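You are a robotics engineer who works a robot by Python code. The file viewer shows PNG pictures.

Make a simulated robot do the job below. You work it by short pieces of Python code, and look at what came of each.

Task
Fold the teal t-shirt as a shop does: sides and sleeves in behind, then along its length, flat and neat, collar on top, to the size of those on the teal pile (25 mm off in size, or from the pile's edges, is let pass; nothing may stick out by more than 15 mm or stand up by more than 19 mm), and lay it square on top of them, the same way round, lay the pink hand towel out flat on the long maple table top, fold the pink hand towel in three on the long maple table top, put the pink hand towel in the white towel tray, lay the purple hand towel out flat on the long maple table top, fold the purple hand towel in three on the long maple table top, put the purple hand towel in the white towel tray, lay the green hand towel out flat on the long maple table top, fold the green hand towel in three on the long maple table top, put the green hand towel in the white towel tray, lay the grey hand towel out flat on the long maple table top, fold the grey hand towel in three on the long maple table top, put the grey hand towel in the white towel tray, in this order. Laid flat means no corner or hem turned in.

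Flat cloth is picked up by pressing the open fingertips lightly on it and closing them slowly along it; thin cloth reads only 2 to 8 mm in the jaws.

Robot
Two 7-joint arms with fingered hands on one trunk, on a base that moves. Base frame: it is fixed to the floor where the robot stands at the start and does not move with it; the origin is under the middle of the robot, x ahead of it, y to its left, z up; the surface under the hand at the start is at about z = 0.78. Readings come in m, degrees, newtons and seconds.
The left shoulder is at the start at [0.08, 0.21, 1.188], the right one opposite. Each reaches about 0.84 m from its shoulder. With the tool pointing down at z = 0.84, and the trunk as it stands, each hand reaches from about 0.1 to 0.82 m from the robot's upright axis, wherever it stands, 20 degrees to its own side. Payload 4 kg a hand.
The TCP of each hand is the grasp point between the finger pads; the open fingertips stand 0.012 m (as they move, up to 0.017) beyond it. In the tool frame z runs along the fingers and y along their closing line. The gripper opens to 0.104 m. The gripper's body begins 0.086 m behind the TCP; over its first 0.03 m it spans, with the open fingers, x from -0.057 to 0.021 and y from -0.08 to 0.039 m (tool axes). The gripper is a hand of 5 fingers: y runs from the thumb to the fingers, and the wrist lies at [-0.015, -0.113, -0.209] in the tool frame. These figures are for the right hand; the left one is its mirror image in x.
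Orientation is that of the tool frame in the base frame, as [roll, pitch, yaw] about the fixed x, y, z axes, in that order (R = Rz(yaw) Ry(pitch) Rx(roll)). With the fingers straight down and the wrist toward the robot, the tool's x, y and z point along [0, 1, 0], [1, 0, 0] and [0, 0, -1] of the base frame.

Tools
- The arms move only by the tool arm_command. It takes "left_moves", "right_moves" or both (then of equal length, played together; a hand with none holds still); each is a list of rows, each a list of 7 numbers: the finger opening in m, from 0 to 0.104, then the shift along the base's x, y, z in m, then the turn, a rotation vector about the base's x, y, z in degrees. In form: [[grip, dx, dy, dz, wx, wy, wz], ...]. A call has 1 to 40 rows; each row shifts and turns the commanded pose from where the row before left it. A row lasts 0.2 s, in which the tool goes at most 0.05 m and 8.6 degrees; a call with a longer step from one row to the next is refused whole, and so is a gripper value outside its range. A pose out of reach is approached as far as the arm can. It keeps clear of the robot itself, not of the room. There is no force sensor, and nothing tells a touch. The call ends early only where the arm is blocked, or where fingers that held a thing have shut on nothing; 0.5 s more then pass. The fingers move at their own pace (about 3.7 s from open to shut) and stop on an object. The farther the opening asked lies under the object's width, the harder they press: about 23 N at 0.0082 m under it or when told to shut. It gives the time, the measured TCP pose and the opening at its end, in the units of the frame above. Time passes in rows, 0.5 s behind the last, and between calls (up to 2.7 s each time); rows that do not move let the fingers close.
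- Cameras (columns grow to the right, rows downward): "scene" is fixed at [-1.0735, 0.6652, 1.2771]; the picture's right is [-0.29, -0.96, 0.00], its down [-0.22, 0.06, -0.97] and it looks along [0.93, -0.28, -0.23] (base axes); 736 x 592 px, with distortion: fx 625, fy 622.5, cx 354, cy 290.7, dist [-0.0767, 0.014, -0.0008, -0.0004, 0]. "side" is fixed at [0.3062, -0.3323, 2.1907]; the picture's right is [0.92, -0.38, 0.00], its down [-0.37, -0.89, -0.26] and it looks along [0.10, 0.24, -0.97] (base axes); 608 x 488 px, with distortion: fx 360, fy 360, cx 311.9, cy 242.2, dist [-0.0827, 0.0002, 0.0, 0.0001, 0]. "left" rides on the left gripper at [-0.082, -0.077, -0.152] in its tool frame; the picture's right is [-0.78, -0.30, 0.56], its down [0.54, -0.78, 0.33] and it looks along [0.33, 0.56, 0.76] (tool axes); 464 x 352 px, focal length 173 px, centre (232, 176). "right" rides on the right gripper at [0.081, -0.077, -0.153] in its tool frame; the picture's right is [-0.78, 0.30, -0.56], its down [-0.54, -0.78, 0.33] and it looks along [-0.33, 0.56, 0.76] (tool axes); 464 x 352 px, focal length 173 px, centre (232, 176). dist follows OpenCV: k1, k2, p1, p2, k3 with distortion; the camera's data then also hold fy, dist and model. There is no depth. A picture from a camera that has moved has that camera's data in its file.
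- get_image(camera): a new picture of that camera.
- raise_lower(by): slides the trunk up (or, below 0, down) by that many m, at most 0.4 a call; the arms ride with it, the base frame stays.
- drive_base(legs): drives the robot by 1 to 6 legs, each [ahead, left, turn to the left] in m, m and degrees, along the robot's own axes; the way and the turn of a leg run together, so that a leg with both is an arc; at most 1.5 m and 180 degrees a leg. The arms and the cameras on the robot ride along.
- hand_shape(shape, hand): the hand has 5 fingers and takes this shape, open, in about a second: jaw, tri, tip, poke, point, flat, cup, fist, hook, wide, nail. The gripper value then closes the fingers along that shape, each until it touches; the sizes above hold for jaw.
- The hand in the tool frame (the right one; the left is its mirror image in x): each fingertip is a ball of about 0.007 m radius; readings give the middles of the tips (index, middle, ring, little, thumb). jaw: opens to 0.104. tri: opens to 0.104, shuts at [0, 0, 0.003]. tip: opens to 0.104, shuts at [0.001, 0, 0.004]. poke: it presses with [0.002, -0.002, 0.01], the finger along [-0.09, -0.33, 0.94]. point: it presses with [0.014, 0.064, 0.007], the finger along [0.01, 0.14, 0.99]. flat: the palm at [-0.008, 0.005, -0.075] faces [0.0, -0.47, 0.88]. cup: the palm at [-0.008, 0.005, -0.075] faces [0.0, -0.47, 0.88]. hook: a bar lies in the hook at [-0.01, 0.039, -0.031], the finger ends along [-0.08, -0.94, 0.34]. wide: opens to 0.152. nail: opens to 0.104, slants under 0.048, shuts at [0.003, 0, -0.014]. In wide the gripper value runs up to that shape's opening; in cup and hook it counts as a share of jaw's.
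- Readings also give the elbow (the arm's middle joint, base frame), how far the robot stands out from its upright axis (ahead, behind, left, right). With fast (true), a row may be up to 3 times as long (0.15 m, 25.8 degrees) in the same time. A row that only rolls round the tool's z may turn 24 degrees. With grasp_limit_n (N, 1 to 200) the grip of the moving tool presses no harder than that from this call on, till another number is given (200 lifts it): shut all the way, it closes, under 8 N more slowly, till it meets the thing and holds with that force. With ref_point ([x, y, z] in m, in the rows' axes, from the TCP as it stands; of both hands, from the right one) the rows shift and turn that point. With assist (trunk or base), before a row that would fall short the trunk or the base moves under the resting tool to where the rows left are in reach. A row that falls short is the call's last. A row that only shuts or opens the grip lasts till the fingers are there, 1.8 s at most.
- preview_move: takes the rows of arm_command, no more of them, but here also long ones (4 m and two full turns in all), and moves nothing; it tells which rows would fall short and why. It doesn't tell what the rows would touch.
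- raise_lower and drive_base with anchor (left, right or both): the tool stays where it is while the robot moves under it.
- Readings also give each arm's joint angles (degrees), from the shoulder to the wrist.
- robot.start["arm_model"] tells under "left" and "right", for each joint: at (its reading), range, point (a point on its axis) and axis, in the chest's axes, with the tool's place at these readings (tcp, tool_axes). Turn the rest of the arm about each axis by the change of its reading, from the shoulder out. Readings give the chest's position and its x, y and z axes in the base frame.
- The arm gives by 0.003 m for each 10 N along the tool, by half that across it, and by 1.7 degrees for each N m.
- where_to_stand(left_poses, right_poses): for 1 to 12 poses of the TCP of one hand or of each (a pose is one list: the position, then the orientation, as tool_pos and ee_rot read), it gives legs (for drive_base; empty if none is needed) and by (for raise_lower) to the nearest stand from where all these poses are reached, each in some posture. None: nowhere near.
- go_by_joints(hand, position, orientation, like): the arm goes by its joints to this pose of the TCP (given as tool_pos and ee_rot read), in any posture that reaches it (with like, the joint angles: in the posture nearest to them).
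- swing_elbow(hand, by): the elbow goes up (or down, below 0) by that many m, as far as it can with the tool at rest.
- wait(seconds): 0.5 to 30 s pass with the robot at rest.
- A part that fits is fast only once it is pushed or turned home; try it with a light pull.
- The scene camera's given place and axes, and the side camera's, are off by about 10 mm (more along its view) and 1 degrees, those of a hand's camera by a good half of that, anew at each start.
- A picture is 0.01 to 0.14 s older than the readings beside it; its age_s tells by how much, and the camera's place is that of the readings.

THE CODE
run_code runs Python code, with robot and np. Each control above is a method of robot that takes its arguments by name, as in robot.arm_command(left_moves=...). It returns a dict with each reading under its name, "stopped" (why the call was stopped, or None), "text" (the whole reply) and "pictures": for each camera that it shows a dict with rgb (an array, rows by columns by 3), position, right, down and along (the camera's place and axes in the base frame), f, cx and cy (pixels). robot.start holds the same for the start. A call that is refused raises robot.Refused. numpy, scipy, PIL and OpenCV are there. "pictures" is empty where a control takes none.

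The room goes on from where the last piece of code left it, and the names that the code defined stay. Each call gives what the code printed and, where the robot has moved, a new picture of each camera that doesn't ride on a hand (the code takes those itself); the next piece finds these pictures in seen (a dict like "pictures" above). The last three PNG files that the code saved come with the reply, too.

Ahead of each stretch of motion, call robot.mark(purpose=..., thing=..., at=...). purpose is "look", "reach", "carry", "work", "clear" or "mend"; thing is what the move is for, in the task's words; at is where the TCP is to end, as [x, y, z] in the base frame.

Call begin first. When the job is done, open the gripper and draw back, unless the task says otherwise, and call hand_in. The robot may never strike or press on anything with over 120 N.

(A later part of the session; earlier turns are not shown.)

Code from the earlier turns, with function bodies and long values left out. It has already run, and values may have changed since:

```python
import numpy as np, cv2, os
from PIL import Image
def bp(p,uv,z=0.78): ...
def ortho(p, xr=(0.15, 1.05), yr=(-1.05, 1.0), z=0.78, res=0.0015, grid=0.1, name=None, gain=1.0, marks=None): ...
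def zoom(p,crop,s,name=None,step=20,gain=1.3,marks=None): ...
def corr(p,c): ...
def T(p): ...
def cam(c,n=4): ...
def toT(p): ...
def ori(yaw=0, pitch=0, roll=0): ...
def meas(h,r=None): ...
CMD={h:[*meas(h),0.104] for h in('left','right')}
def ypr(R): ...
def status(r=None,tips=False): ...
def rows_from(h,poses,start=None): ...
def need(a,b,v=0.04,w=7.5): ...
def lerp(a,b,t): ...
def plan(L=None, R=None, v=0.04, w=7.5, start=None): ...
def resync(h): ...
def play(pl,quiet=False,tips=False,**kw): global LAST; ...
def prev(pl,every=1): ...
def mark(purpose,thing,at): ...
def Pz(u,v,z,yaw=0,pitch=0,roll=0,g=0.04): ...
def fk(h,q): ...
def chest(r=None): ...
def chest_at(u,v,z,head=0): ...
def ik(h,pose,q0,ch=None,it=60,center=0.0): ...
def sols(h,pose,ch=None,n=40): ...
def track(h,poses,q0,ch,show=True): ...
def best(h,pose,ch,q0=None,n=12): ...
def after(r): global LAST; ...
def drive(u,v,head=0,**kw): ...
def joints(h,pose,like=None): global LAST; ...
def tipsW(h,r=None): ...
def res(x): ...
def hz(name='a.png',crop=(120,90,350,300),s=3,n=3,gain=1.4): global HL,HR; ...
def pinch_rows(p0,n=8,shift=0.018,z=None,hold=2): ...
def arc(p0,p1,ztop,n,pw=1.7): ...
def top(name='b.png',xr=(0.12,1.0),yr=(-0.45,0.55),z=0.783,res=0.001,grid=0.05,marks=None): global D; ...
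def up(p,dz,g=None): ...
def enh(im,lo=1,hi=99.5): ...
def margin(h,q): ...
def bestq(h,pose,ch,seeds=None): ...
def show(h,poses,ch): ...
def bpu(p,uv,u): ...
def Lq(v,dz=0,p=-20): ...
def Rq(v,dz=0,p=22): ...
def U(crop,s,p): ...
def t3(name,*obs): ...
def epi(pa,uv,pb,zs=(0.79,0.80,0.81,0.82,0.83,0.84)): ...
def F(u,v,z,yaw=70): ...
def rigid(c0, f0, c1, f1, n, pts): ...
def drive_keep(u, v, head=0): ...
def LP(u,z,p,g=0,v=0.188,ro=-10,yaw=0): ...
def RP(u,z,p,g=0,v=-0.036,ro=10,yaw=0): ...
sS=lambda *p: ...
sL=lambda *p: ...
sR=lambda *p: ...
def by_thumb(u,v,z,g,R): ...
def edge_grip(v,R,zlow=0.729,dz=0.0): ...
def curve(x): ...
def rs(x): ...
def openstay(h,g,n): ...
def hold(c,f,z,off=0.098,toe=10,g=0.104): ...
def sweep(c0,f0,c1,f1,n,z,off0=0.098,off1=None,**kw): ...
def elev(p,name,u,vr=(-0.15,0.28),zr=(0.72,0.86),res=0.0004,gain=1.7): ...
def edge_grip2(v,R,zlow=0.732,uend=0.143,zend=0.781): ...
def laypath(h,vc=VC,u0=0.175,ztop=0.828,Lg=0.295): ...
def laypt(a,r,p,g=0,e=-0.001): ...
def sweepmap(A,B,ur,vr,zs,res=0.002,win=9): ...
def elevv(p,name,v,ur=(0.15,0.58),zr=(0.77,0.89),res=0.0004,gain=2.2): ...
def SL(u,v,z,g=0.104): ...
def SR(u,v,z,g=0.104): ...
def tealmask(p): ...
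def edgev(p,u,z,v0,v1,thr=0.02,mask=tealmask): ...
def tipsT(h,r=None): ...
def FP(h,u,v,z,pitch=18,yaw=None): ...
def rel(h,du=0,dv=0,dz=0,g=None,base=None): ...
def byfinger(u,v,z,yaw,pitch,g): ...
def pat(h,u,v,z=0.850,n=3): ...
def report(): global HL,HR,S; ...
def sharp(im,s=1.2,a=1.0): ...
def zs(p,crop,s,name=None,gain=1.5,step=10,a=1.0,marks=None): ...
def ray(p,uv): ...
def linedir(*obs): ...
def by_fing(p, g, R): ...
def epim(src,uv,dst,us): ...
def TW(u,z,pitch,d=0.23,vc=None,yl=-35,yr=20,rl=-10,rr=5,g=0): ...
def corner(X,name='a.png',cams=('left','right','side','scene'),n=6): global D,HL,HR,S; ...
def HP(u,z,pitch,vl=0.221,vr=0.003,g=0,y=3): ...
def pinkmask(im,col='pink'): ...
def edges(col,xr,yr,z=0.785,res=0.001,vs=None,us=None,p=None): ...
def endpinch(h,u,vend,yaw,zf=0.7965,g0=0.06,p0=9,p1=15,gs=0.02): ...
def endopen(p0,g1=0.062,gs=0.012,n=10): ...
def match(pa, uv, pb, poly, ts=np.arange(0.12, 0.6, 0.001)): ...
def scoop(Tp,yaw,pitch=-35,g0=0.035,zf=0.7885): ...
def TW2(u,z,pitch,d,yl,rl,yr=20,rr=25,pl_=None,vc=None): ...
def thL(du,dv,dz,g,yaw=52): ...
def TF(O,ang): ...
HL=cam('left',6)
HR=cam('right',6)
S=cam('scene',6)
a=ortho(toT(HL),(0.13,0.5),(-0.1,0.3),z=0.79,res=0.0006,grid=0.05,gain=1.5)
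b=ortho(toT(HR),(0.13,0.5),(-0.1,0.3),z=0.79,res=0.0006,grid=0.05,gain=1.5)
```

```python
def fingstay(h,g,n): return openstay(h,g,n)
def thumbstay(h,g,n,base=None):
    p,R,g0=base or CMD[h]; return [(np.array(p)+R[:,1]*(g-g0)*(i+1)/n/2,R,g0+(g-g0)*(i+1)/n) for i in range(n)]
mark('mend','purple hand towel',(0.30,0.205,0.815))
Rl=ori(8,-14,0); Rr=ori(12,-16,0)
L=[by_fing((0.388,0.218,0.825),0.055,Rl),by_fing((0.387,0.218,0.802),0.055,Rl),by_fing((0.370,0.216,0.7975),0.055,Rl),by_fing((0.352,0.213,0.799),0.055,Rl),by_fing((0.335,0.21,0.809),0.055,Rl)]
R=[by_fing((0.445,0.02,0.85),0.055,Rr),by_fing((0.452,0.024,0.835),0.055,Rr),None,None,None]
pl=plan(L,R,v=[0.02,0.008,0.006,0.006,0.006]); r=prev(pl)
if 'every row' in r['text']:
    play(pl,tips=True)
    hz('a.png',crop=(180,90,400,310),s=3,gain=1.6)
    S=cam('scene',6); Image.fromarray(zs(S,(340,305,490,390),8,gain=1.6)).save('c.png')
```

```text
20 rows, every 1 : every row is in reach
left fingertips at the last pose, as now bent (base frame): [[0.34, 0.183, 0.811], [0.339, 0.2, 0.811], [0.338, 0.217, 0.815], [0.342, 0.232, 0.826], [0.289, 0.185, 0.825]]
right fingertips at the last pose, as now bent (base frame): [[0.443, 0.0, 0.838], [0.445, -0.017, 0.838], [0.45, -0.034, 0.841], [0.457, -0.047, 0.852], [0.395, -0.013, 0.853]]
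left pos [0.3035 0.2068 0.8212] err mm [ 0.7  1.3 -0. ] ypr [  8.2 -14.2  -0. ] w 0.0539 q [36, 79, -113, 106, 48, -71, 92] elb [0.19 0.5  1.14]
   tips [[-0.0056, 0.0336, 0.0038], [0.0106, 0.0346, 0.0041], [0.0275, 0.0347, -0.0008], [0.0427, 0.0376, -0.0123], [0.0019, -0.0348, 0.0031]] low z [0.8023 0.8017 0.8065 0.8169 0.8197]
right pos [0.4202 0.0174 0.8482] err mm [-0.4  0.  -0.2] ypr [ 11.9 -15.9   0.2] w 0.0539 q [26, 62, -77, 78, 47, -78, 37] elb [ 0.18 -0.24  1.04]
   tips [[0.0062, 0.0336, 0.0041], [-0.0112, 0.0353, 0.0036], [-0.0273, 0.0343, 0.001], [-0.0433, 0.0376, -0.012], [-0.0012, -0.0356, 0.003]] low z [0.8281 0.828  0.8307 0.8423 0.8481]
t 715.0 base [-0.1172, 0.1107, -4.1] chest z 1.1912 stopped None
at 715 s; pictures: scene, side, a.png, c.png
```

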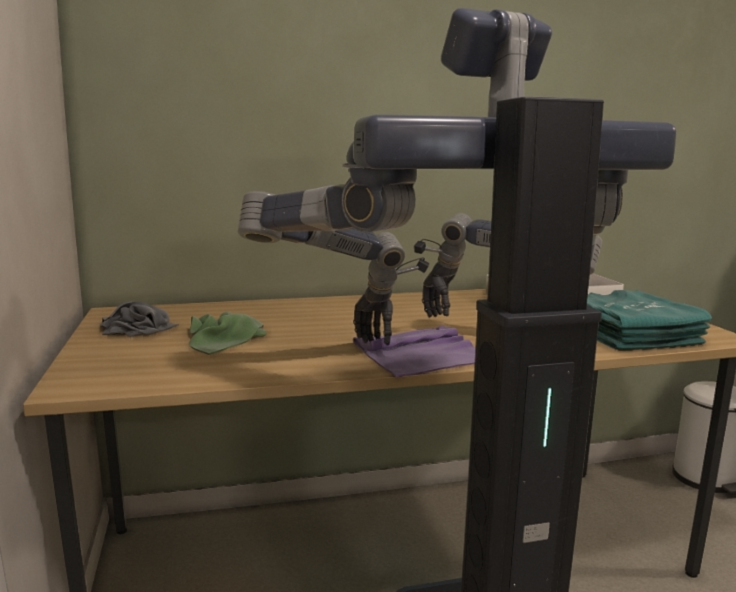

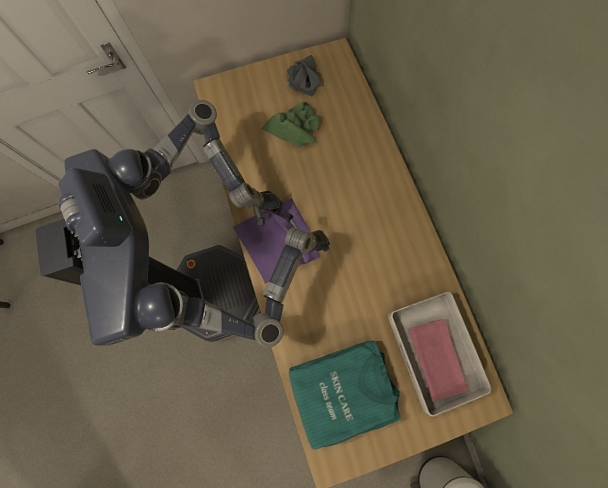

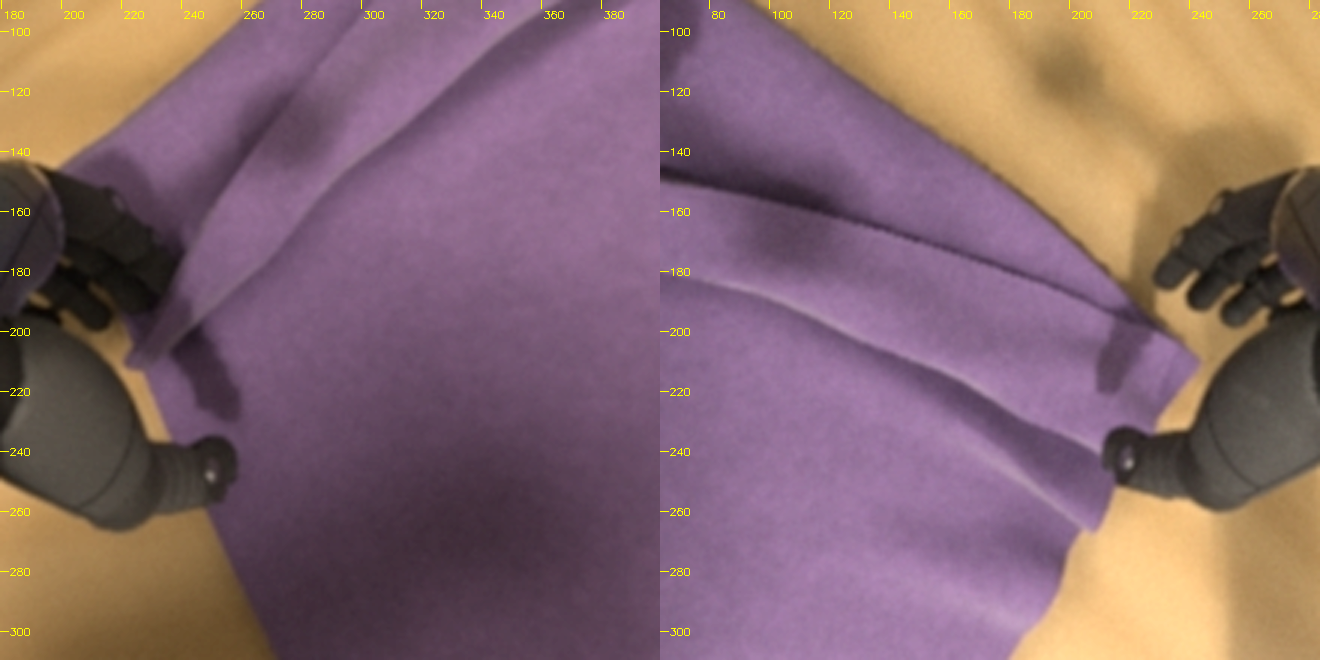

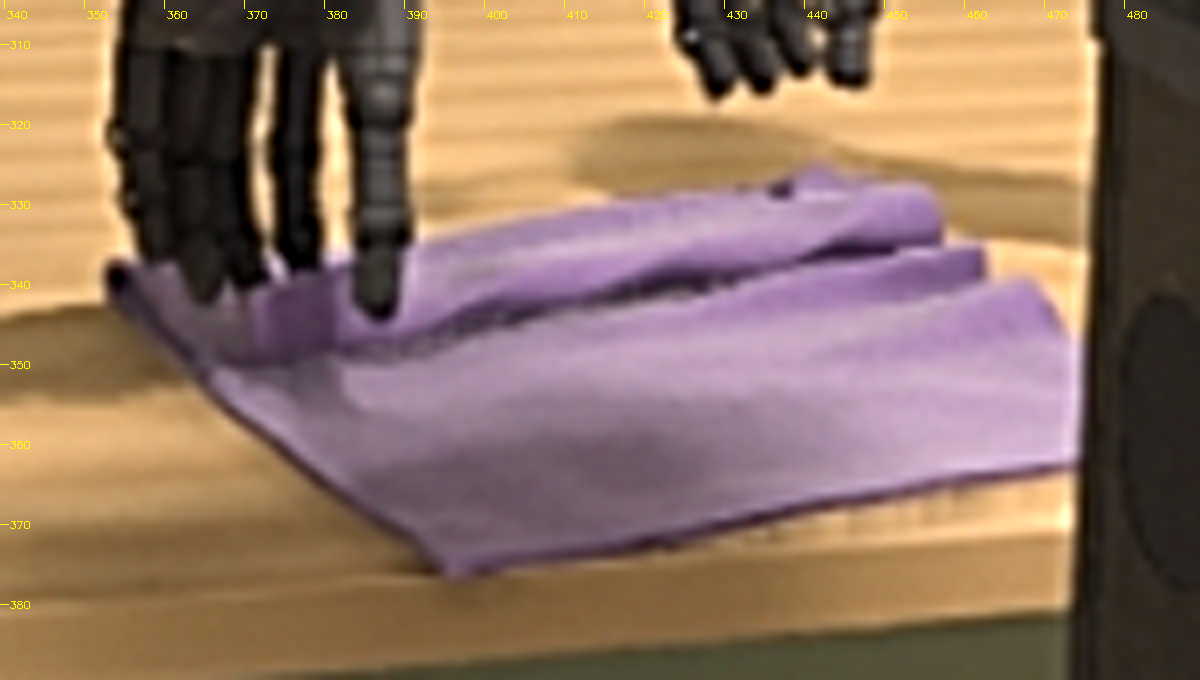

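```python
a=ortho(toT(HL),(0.25,0.5),(-0.06,0.28),z=0.80,res=0.0005,grid=0.02,gain=1.6); b=ortho(toT(HR),(0.25,0.5),(-0.06,0.28),z=0.80,res=0.0005,grid=0.02,gain=1.6)
Image.fromarray(np.hstack([np.asarray(a),np.asarray(b)])).save('b.png')
print(toT(HL)['position'],toT(HR)['position'])
for uv in[(64,146),(100,155.5),(130,163.5),(160,173),(190,184),(220,194),(243,210)]:
    print(uv,np.round(T(bp(HR,uv,0.80)),3),np.round(T(bp(HR,uv,0.81)),3),match(HR,uv,HL,[(240,178),(245,166),(253,152),(262,140),(275,122),(290,103),(300,90)],ts=np.arange(0.12,0.4,0.0005)))
```

```text
[0.28277111 0.12790477 0.98577891] [0.37270843 0.09017392 1.02053154]
(64, 146) [[0.361 0.175 0.8  ]] [[0.362 0.172 0.81 ]] (array([0.3613316 , 0.17494343, 0.80111197]), np.float64(0.04))
(100, 155.5) [[0.376 0.15  0.8  ]] [[0.375 0.147 0.81 ]] (array([0.37560951, 0.14920923, 0.80136171]), np.float64(0.17))
(130, 163.5) [[0.389 0.125 0.8  ]] [[0.388 0.123 0.81 ]] (array([0.38926728, 0.12505843, 0.79937747]), np.float64(0.05))
(160, 173) [[0.403 0.096 0.8  ]] [[0.402 0.095 0.81 ]] (array([0.40502032, 0.09599577, 0.78834132]), np.float64(5.14))
(190, 184) [[0.418 0.061 0.8  ]] [[0.416 0.062 0.81 ]] (array([0.44159744, 0.04584052, 0.68694332]), np.float64(33.18))
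(220, 194) [[0.436 0.022 0.8  ]] [[0.434 0.025 0.81 ]] (array([ 0.47894811, -0.0242885 ,  0.65282006]), np.float64(72.9))
(243, 210) [[ 0.443 -0.021  0.8  ]] [[ 0.44  -0.016  0.81 ]] (array([ 0.48262788, -0.08265815,  0.6775344 ]), np.float64(135.45))
at 715 s; pictures: b.png
```

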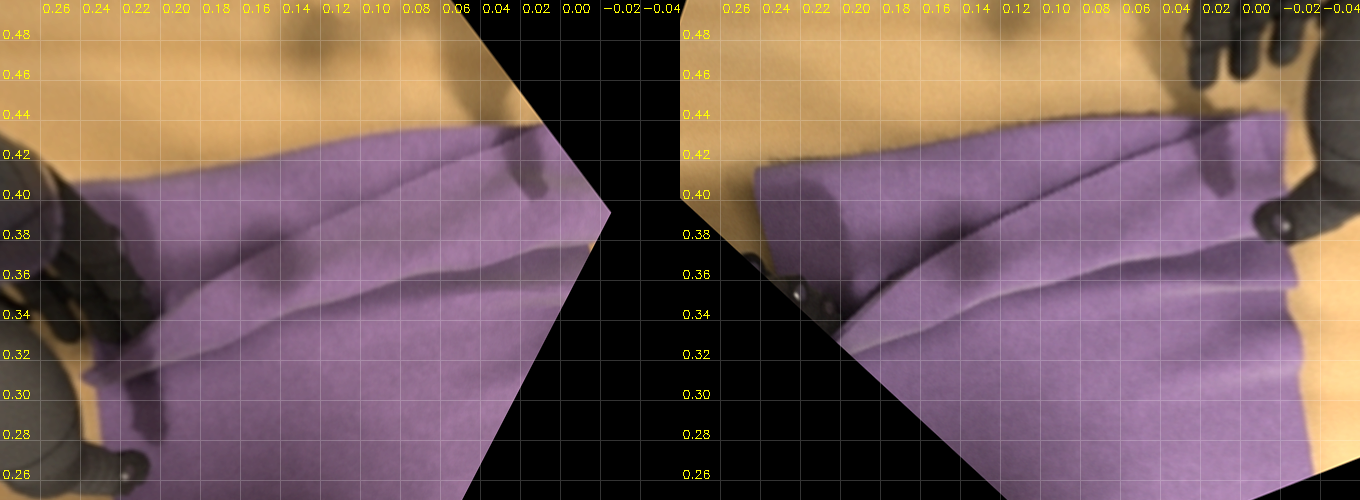

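```python
L=[by_fing((0.312,0.203,0.806),0.055,Rl),by_fing((0.303,0.185,0.803),0.055,Rl)]
pl=plan(L,None,v=[0.008,0.008]); play(pl,tips=True)
hz('a.png',crop=(180,90,400,310),s=3,gain=1.6)
S=cam('scene',6); Image.fromarray(zs(S,(340,305,490,390),8,gain=1.6)).save('c.png')
a=ortho(toT(HL),(0.25,0.5),(-0.06,0.28),z=0.80,res=0.0005,grid=0.02,gain=1.6); b=ortho(toT(HR),(0.25,0.5),(-0.06,0.28),z=0.80,res=0.0005,grid=0.02,gain=1.6)
Image.fromarray(np.hstack([np.asarray(a),np.asarray(b)])).save('b.png')
```

```text
left pos [0.2717 0.1813 0.8153] err mm [0.9 0.8 0.1] ypr [  8.2 -14.1   0.1] w 0.0539 q [32, 75, -113, 110, 44, -76, 99] elb [0.2  0.48 1.12]
   tips [[-0.0056, 0.0336, 0.0038], [0.0106, 0.0346, 0.0041], [0.0275, 0.0347, -0.0008], [0.0427, 0.0376, -0.0123], [0.0019, -0.0348, 0.0031]] low z [0.7964 0.7959 0.8007 0.8111 0.8138]
right pos [0.4203 0.0172 0.8481] err mm [-0.4 -0.2 -0.3] ypr [ 11.9 -15.9   0.2] w 0.0539 q [26, 62, -77, 78, 47, -78, 37] elb [ 0.18 -0.24  1.04]
   tips [[0.0062, 0.0336, 0.0041], [-0.0112, 0.0353, 0.0036], [-0.0273, 0.0343, 0.001], [-0.0433, 0.0376, -0.012], [-0.0012, -0.0356, 0.003]] low z [0.828  0.8279 0.8306 0.8422 0.848 ]
t 716.8 base [-0.1172, 0.1107, -4.1] chest z 1.1912 stopped None
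at 717 s; pictures: scene, side, a.png, c.png, b.png
```

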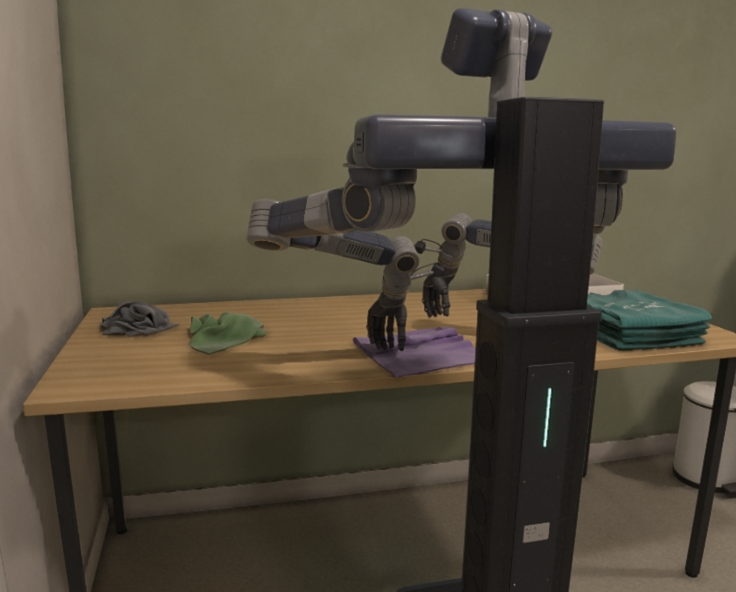

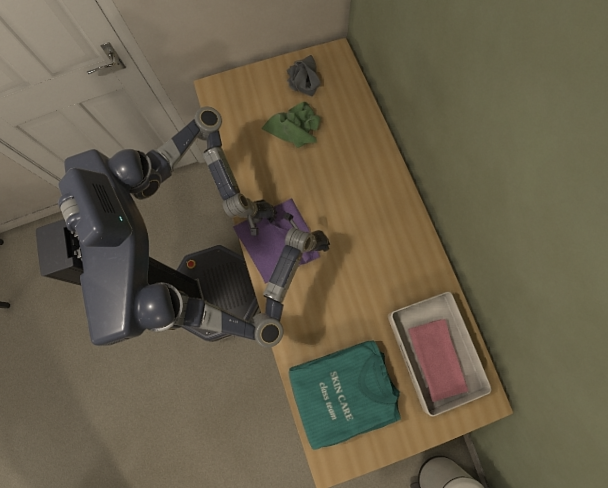

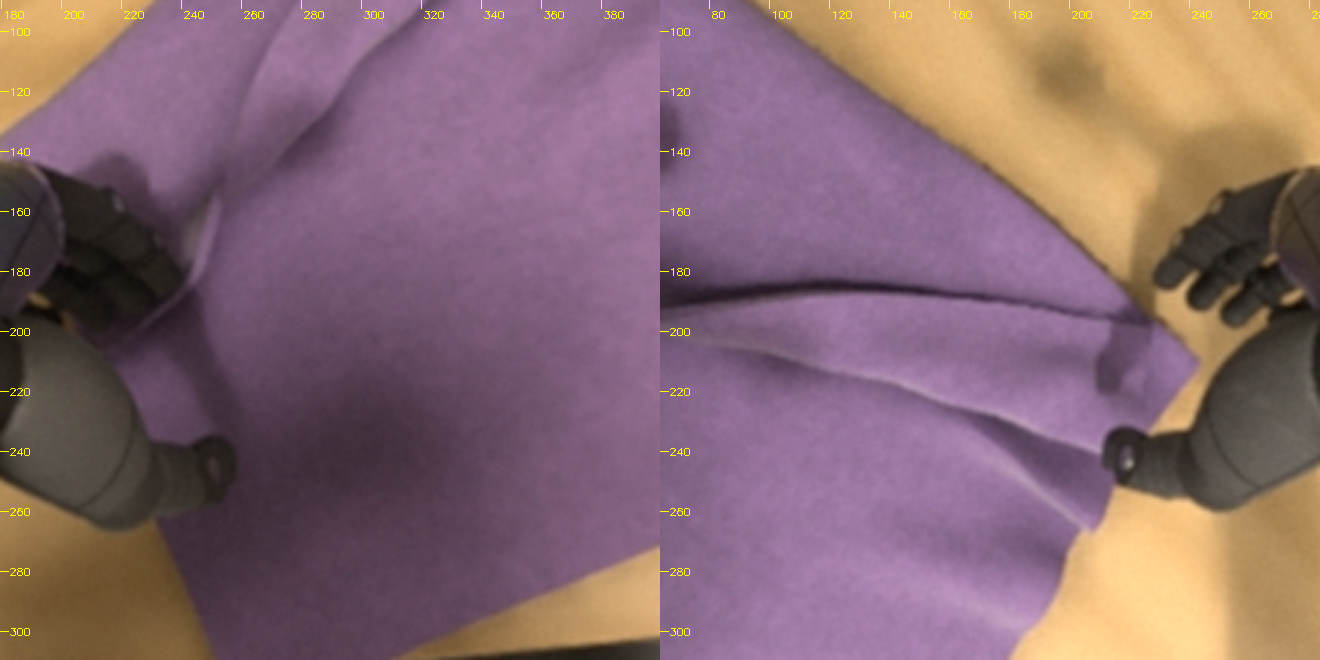

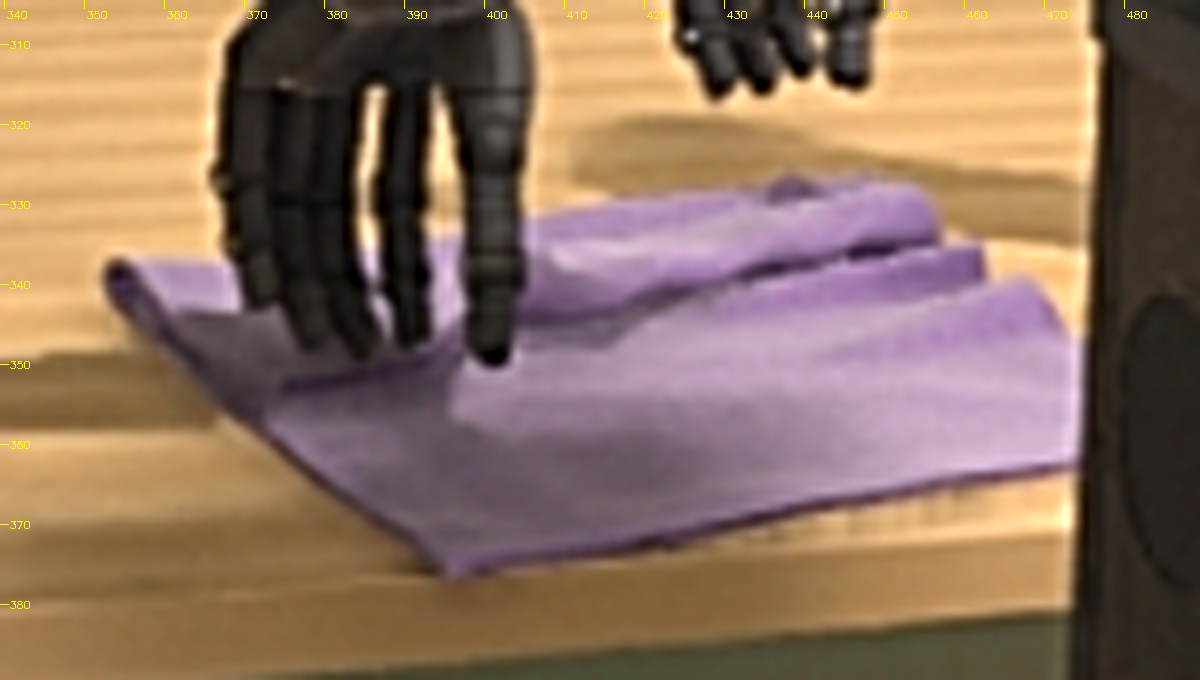

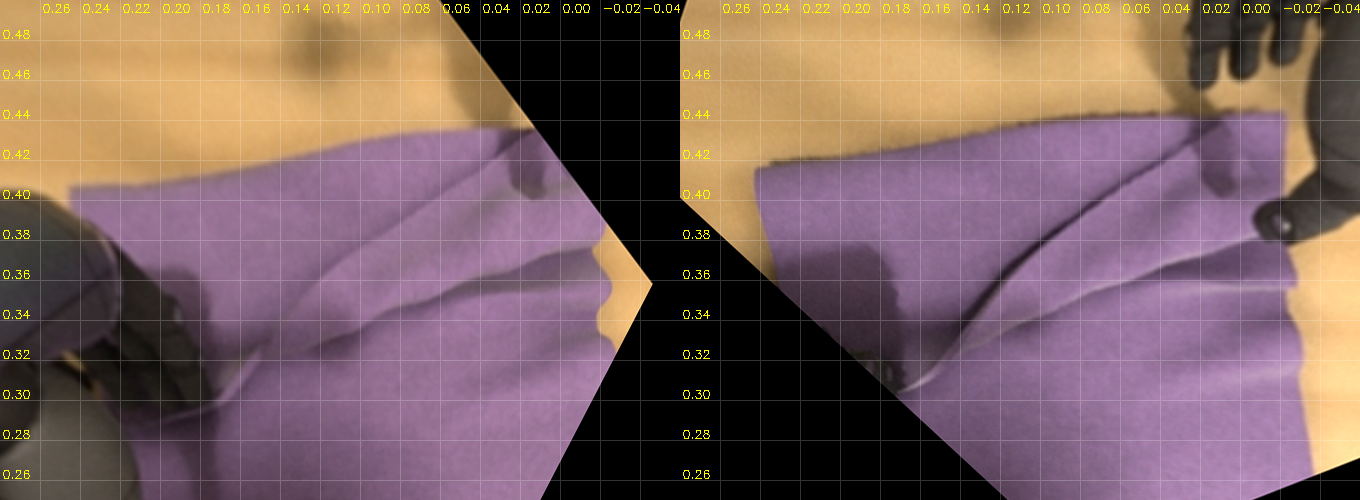

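```python
Rr=ori(25,-16,0)
mark('mend','purple hand towel',(0.285,-0.02,0.835))
L=[Pz(0.255,0.195,0.835,yaw=8,pitch=-10,g=0.05),Pz(0.225,0.215,0.85,yaw=8,pitch=-3,g=0.04)]+[None]*6
R=[by_fing((0.44,0.05,0.833),0.055,ori(17,-16,0)),by_fing((0.412,0.10,0.822),0.055,Rr),by_fing((0.402,0.101,0.7985),0.055,Rr),by_fing((0.384,0.092,0.7975),0.055,Rr),
   by_fing((0.365,0.075,0.804),0.055,Rr),by_fing((0.346,0.045,0.812),0.055,Rr),by_fing((0.334,0.012,0.817),0.055,ori(20,-16,0)),by_fing((0.305,-0.005,0.822),0.055,ori(16,-14,0))]
pl=plan(L,R,v=[0.02,0.02,0.008,0.006,0.007,0.009,0.009,0.01]); r=prev(pl)
if 'every row' in r['text']:
    play(pl,tips=True)
    HL=cam('left',4);HR=cam('right',4)
    S=cam('scene',6); Image.fromarray(zs(S,(340,305,490,390),8,gain=1.6)).save('c.png')
    a=ortho(toT(HL),(0.12,0.5),(-0.08,0.28),z=0.79,res=0.0006,grid=0.02,gain=1.6); b=ortho(toT(HR),(0.12,0.5),(-0.08,0.28),z=0.79,res=0.0006,grid=0.02,gain=1.6)
    Image.fromarray(np.hstack([np.asarray(a),np.asarray(b)])).save('b.png')
```

```text
30 rows, every 1 : every row is in reach
left fingertips at the last pose, as now bent (base frame): [[0.273, 0.198, 0.844], [0.273, 0.215, 0.844], [0.272, 0.232, 0.848], [0.273, 0.247, 0.86], [0.204, 0.2, 0.849]]
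right fingertips at the last pose, as now bent (base frame): [[0.302, -0.019, 0.822], [0.307, -0.035, 0.822], [0.311, -0.052, 0.825], [0.32, -0.065, 0.837], [0.238, -0.04, 0.84]]
left pos [0.2258 0.2156 0.8497] err mm [ 0.8  0.6 -0.3] ypr [ 8.2 -3.3 -0.4] w 0.0395 q [38, 77, -122, 128, 27, -86, 112] elb [0.18 0.5  1.13]
   tips [[-0.0054, 0.027, 0.004], [0.0107, 0.0272, 0.0038], [0.0283, 0.028, 0.001], [0.0424, 0.0303, -0.0128], [0.0001, -0.0282, 0.0026]] low z [0.8372 0.8373 0.8399 0.8534 0.8417]
right pos [ 0.273  -0.014   0.8341] err mm [-0.7 -0.  -0.1] ypr [ 16.2 -14.1  -0. ] w 0.0539 q [52, 51, -97, 113, 35, -83, 43] elb [ 0.08 -0.31  1.  ]
   tips [[0.0062, 0.0336, 0.0041], [-0.0112, 0.0353, 0.0036], [-0.0273, 0.0343, 0.001], [-0.0433, 0.0376, -0.012], [-0.0012, -0.0356, 0.003]] low z [0.8149 0.815  0.8178 0.8296 0.8329]
t 723.4 base [-0.1172, 0.1107, -4.1] chest z 1.1915 stopped None
at 723 s; pictures: scene, side, c.png, b.png
```

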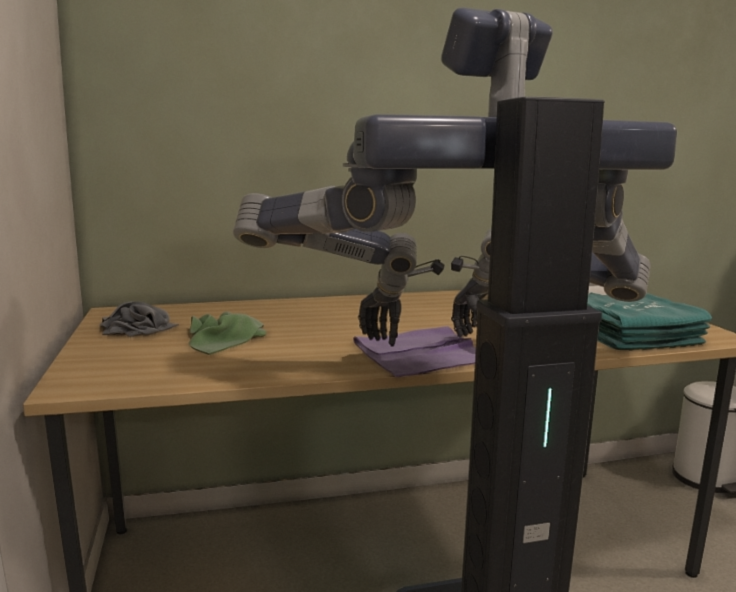

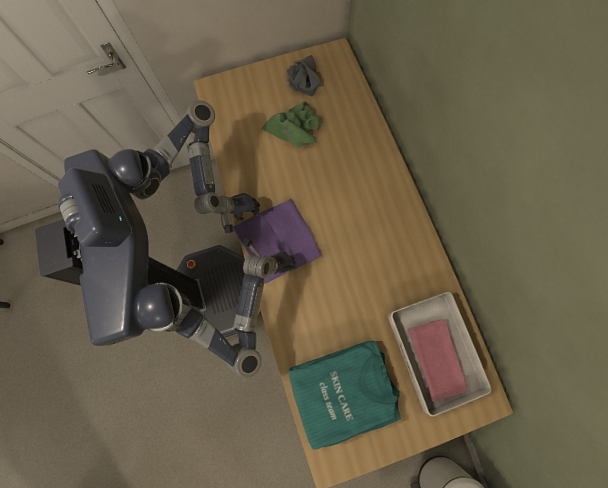

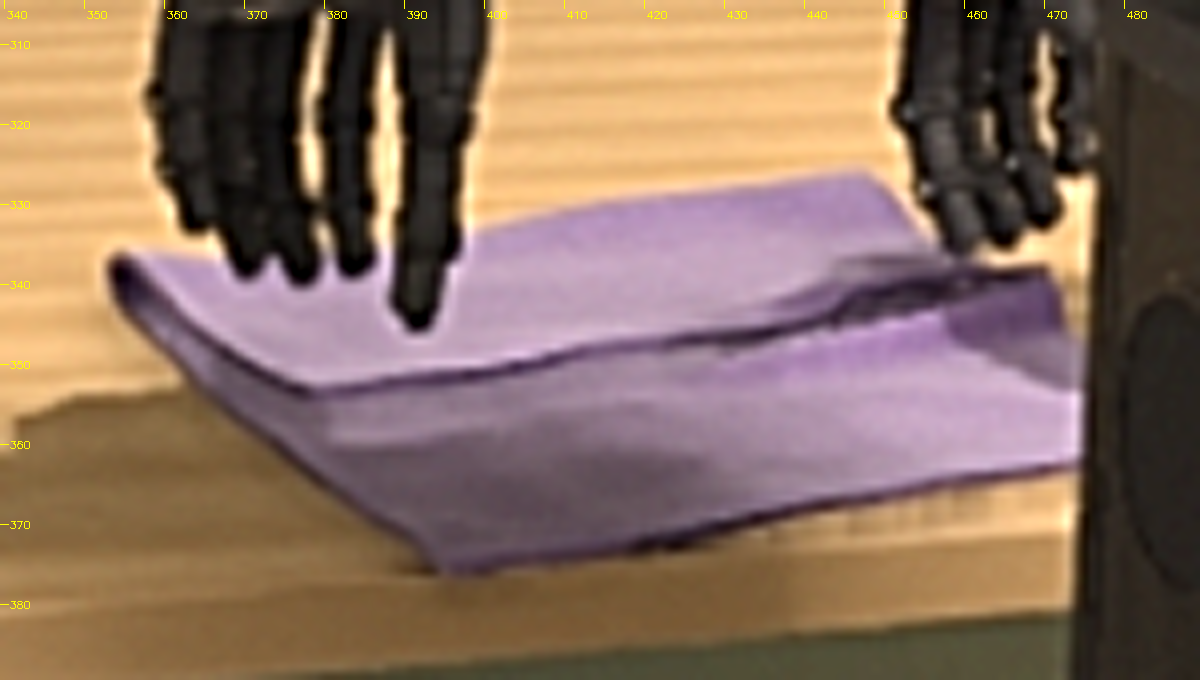

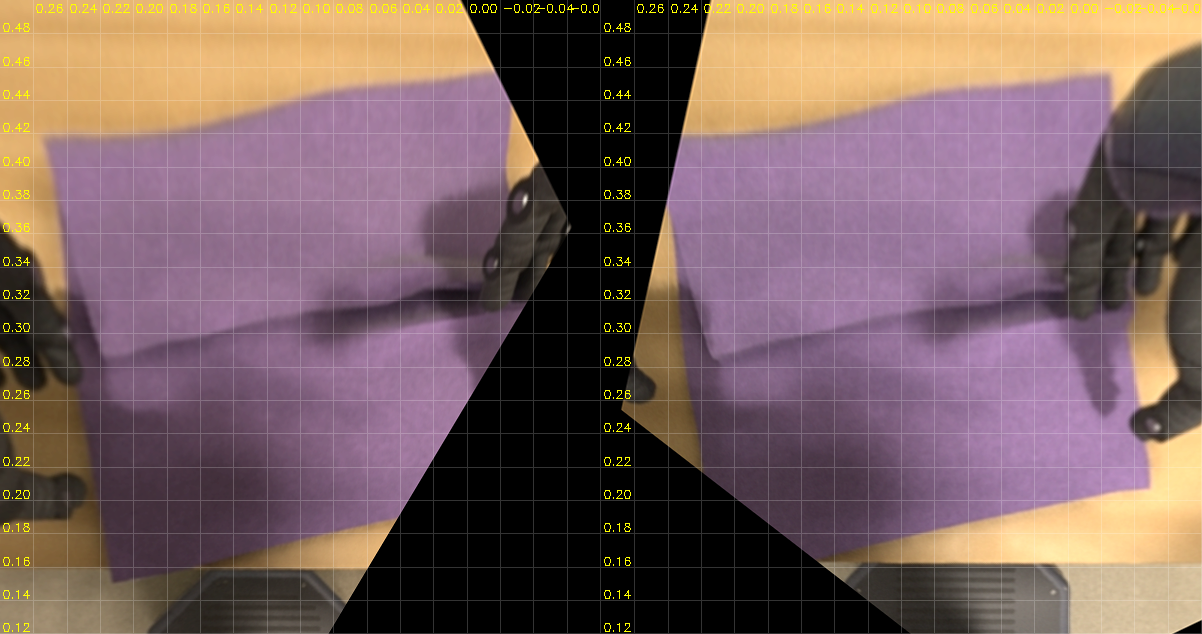

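```python
PN,stN=TF((0.1795,0.080),11.5)
mark('reach','purple hand towel',PN(0.0285,0.111,0.7925)[0])
L=[PN(0.036,0.113,0.83,-3,0,0.036),PN(0.0285,0.111,0.806,-3,1,0.036)]
R=[PN(0.036,-0.109,0.825,3,-2,0.036),PN(0.0255,-0.111,0.806,3,1,0.036)]
pl=plan(L,R,v=[0.015,0.01]); r=prev(pl)
if 'every row' in r['text']:
    play(pl,tips=True)
    hz('a.png',crop=(180,150,320,290),s=4.5,gain=1.8)
```

```text
6 rows, every 1 : every row is in reach
left fingertips at the last pose, as now bent (base frame): [[0.226, 0.18, 0.802], [0.224, 0.197, 0.802], [0.224, 0.214, 0.806], [0.224, 0.228, 0.818], [0.17, 0.181, 0.802]]
right fingertips at the last pose, as now bent (base frame): [[0.257, -0.026, 0.803], [0.261, -0.042, 0.803], [0.264, -0.059, 0.806], [0.269, -0.073, 0.819], [0.19, -0.046, 0.802]]
left pos [0.186  0.1953 0.8058] err mm [ 0.7  0.9 -0.2] ypr [8.6 0.7 0. ] w 0.0371 q [29, 66, -133, 126, 12, -96, 125] elb [0.2  0.46 1.08]
   tips [[-0.006, 0.0247, 0.0042], [0.0113, 0.0258, 0.0037], [0.0282, 0.0258, 0.0005], [0.0419, 0.0282, -0.0122], [0.0006, -0.0246, 0.0024]] low z [0.7949 0.7954 0.7986 0.8113 0.7961]
right pos [ 0.2265 -0.0239  0.8061] err mm [-0.2 -0.3  0.1] ypr [14.4  0.8  0. ] w 0.035 q [78, 48, -130, 125, 4, -66, 55] elb [-0.01 -0.34  1.  ]
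   tips [[0.0065, 0.0255, 0.0036], [-0.0112, 0.0244, 0.0046], [-0.0283, 0.0261, 0.0012], [-0.0434, 0.0278, -0.0118], [-0.0001, -0.0268, 0.0034]] low z [0.7959 0.7948 0.7983 0.8113 0.7953]
t 725.0 base [-0.1172, 0.1107, -4.1] chest z 1.1912 stopped None
at 725 s; pictures: scene, side, a.png
```

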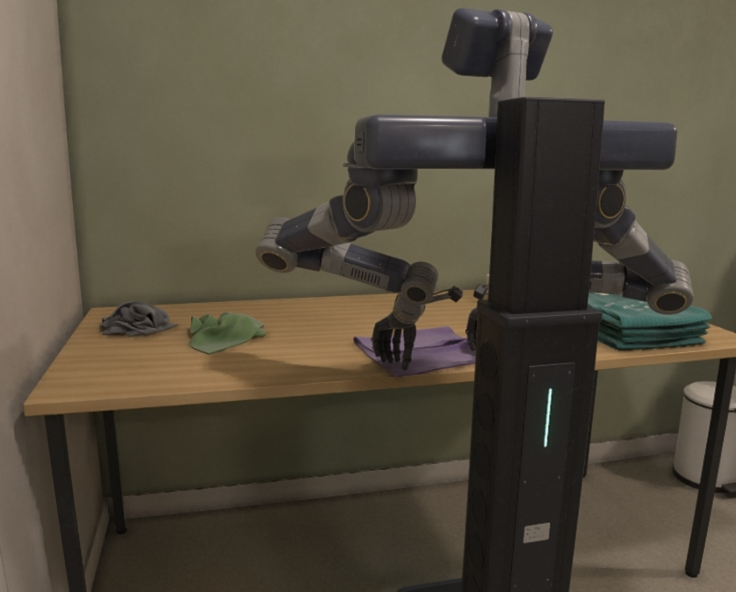

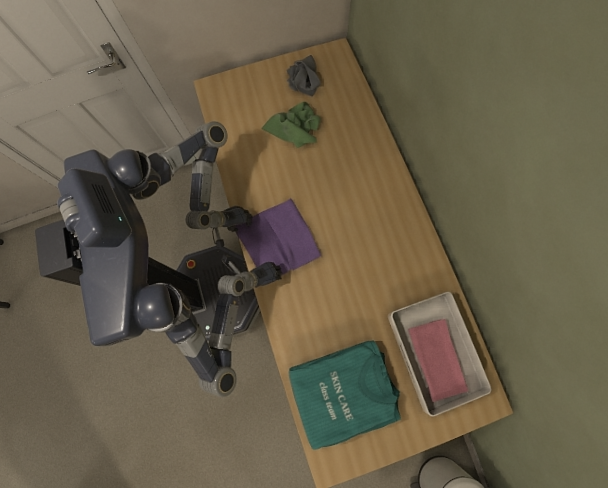

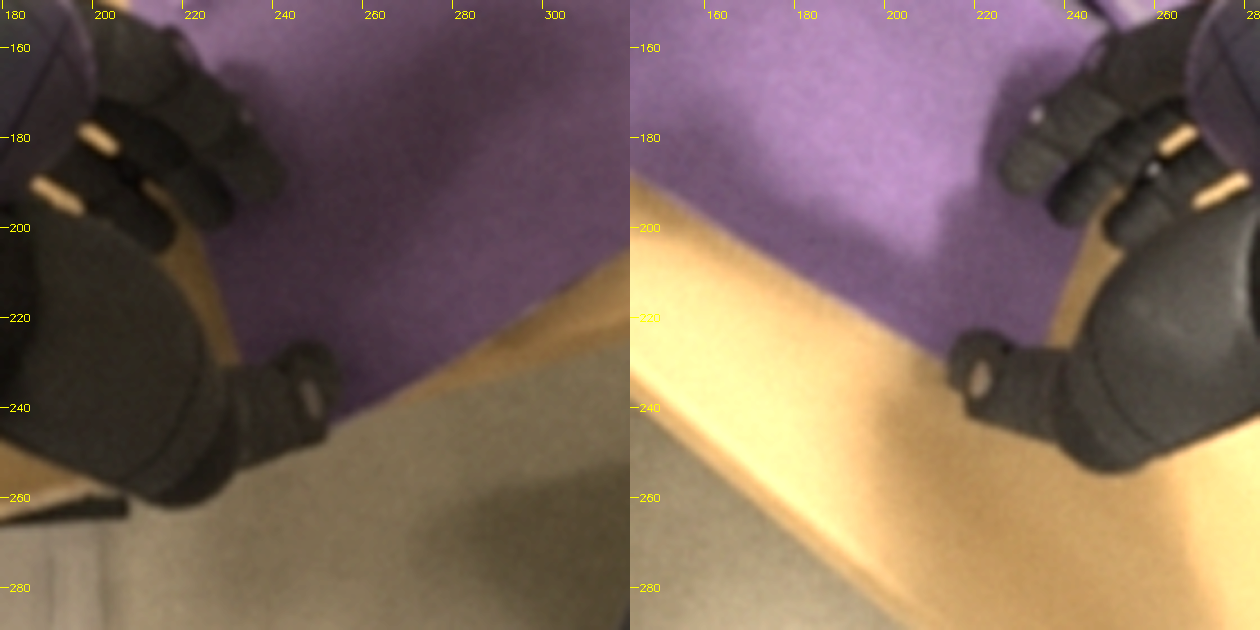

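```python
for p,pts in[(HL,[(253,244),(270,235),(300,217),(233,229),(270,238.5),(300,229)]),(HR,[(214,230),(200,221.5),(170,204),(237,225),(170,254)])]:
    for uv in pts:
        X=T(bp(p,uv,0.779))[0]; print(uv,np.round(X,4),np.round(stN(X),4))
for h in('left','right'): print(np.round(stN(tipsT(h)),4).tolist(), np.round(tipsT(h)[4],4))
```

```text
(253, 244) [0.1535 0.2    0.779 ] [-0.0016  0.1227]
(270, 235) [0.1574 0.1786 0.779 ] [-0.002  0.101]
(300, 217) [0.1656 0.1438 0.779 ] [-0.0009  0.0653]
(233, 229) [0.1756 0.2219 0.779 ] [0.0245 0.1398]
(270, 238.5) [0.1542 0.1795 0.779 ] [-0.005   0.1026]
(300, 229) [0.1551 0.1477 0.779 ] [-0.0105  0.0712]
(214, 230) [ 0.2053 -0.0322  0.779 ] [ 0.0029 -0.1151]
(200, 221.5) [ 0.2014 -0.0129  0.779 ] [ 0.003  -0.0954]
(170, 204) [0.1932 0.0244 0.779 ] [ 0.0024 -0.0573]
(237, 225) [ 0.2308 -0.0543  0.779 ] [ 0.0235 -0.1418]
(170, 254) [ 0.1582 -0.0086  0.779 ] [-0.0386 -0.0826]
[[0.0538, 0.1045], [0.0558, 0.1217], [0.0566, 0.1386], [0.0595, 0.1522], [0.0049, 0.1136]] [0.1617 0.1922 0.8031]
[[0.0505, -0.1034], [0.0503, -0.1212], [0.0528, -0.1382], [0.0551, -0.1532], [-0.0014, -0.1127]] [ 0.2006 -0.0307  0.8023]
at 725 s; pictures: none, as the robot has not moved
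```

```python
mark('work','purple hand towel',PN(0.045,0.111,0.7925)[0])
PL=PN(0.0285,0.111,0.7925,-3,2,0.036); PR=PN(0.030,-0.111,0.7925,3,2,0.036)
L=[PL]+pinch_rows(PL,n=8,shift=0.014,hold=3); R=[PR]+pinch_rows(PR,n=8,shift=0.014,hold=3)
pl=plan(L,R,v=0.007); play(pl,tips=True)
hz('a.png',crop=(180,150,320,290),s=4.5,gain=2.0)
top('b.png',xr=(0.12,0.55),yr=(-0.1,0.35),res=0.0006)
```

```text
left pos [0.1988 0.197  0.794 ] err mm [-0.4  0.5  1.5] ypr [ 8.5  1.6 -0.4] w 0.0088 q [30, 66, -135, 123, 10, -92, 125] elb [0.2  0.46 1.08]
   tips [[-0.0062, 0.0131, 0.0042], [0.0101, 0.0102, 0.0026], [0.0277, 0.007, 0.0002], [0.0424, 0.0086, -0.0115], [-0.0028, -0.0022, -0.0008]] low z [0.7832 0.7846 0.7868 0.7984 0.7878]
right pos [ 0.2438 -0.0193  0.7941] err mm [-0.8 -0.1  1.6] ypr [14.4  1.9  0.1] w 0.0053 q [76, 46, -128, 121, 4, -63, 54] elb [-0.01 -0.33  0.99]
   tips [[0.0064, 0.0122, 0.0037], [-0.0112, 0.0078, 0.0035], [-0.0276, 0.0053, 0.0013], [-0.043, 0.0071, -0.012], [0.002, -0.0011, -0.0017]] low z [0.7838 0.7838 0.7859 0.7993 0.7888]
t 728.2 base [-0.1172, 0.1107, -4.1] chest z 1.1914 stopped None
at 728 s; pictures: scene, side, a.png, b.png
```

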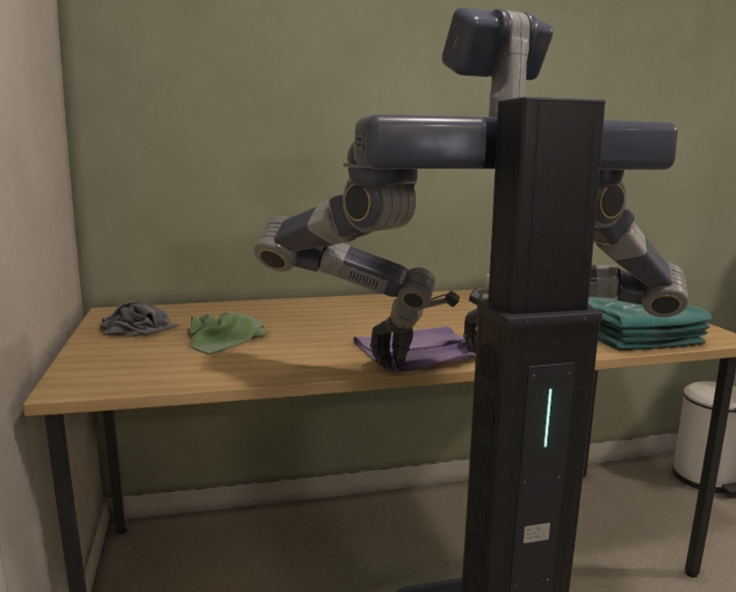

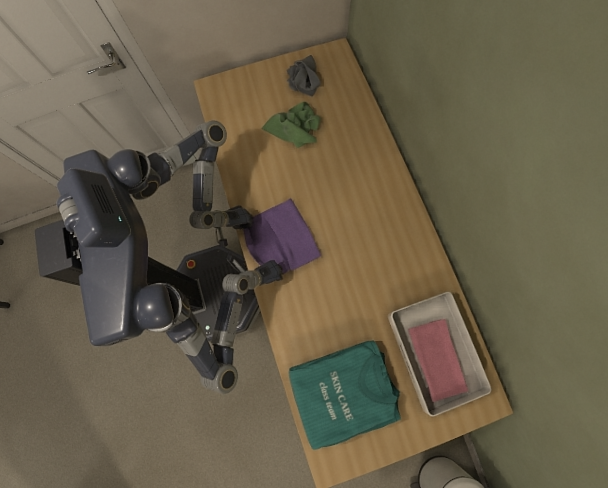

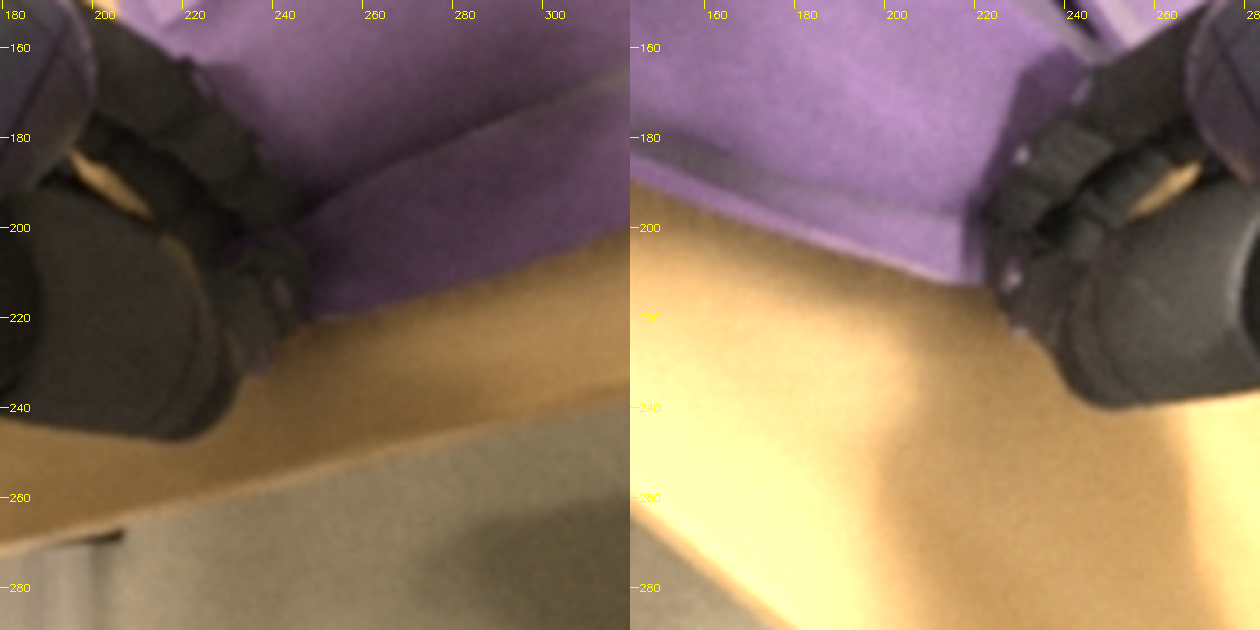

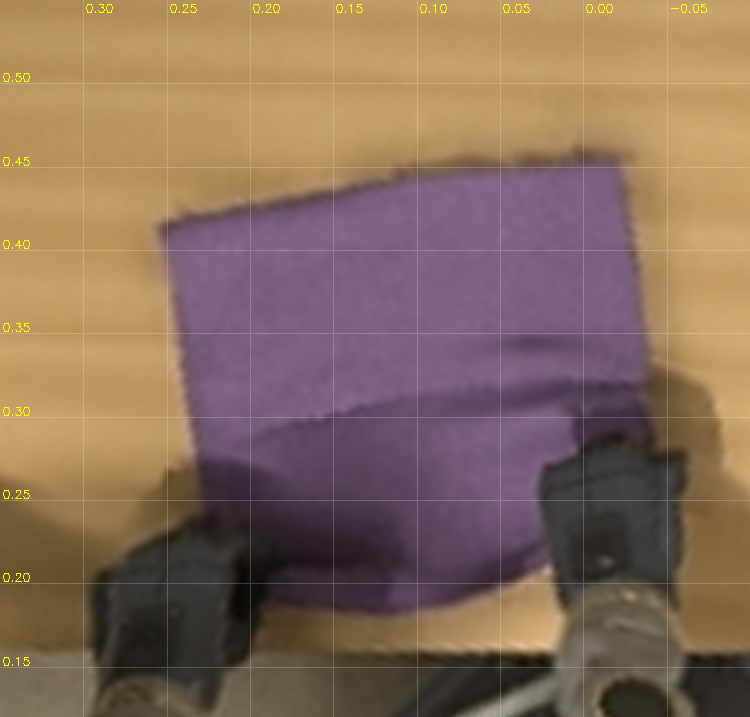

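```python
mark('work','purple hand towel',PN(0.22,0.111,0.813)[0])
L=[PN(0.045,0.111,0.815,-3,0),PN(0.062,0.111,0.848,-3,-5)]
R=[PN(0.040,-0.111,0.815,3,0),PN(0.045,-0.111,0.852,3,-5)]
pl=plan(L,R,v=0.009); play(pl,tips=True)
hz('a.png',crop=(170,90,370,290),s=3.2,gain=1.8)
top('b.png',xr=(0.12,0.55),yr=(-0.1,0.35),res=0.0006)
S=cam('scene',6); Image.fromarray(zs(S,(340,305,490,390),8,gain=1.6)).save('c.png')
```

```text
left pos [0.2185 0.2019 0.848 ] err mm [0.4 0.8 0. ] ypr [ 8.6 -5.2 -0.4] w 0.0077 q [35, 76, -120, 127, 30, -88, 113] elb [0.19 0.49 1.13]
   tips [[-0.0062, 0.0131, 0.0042], [0.0112, 0.0094, 0.003], [0.0277, 0.007, 0.0002], [0.043, 0.009, -0.0127], [-0.0028, -0.0022, -0.0008]] low z [0.8357 0.8371 0.84   0.8525 0.842 ]
right pos [ 0.2459 -0.0201  0.8518] err mm [ 0.1 -0.3 -0.2] ypr [14.4 -4.9  0.2] w 0.0028 q [65, 48, -108, 126, 22, -80, 48] elb [ 0.03 -0.32  0.99]
   tips [[0.0077, 0.0088, 0.0053], [-0.0112, 0.0029, 0.0025], [-0.0272, 0.0033, 0.0001], [-0.0432, 0.0049, -0.0115], [0.0007, 0.0017, -0.0015]] low z [0.8388 0.842  0.8443 0.8557 0.8462]
t 731.0 base [-0.1172, 0.1107, -4.1] chest z 1.1915 stopped None
at 731 s; pictures: scene, side, a.png, b.png, c.png
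```

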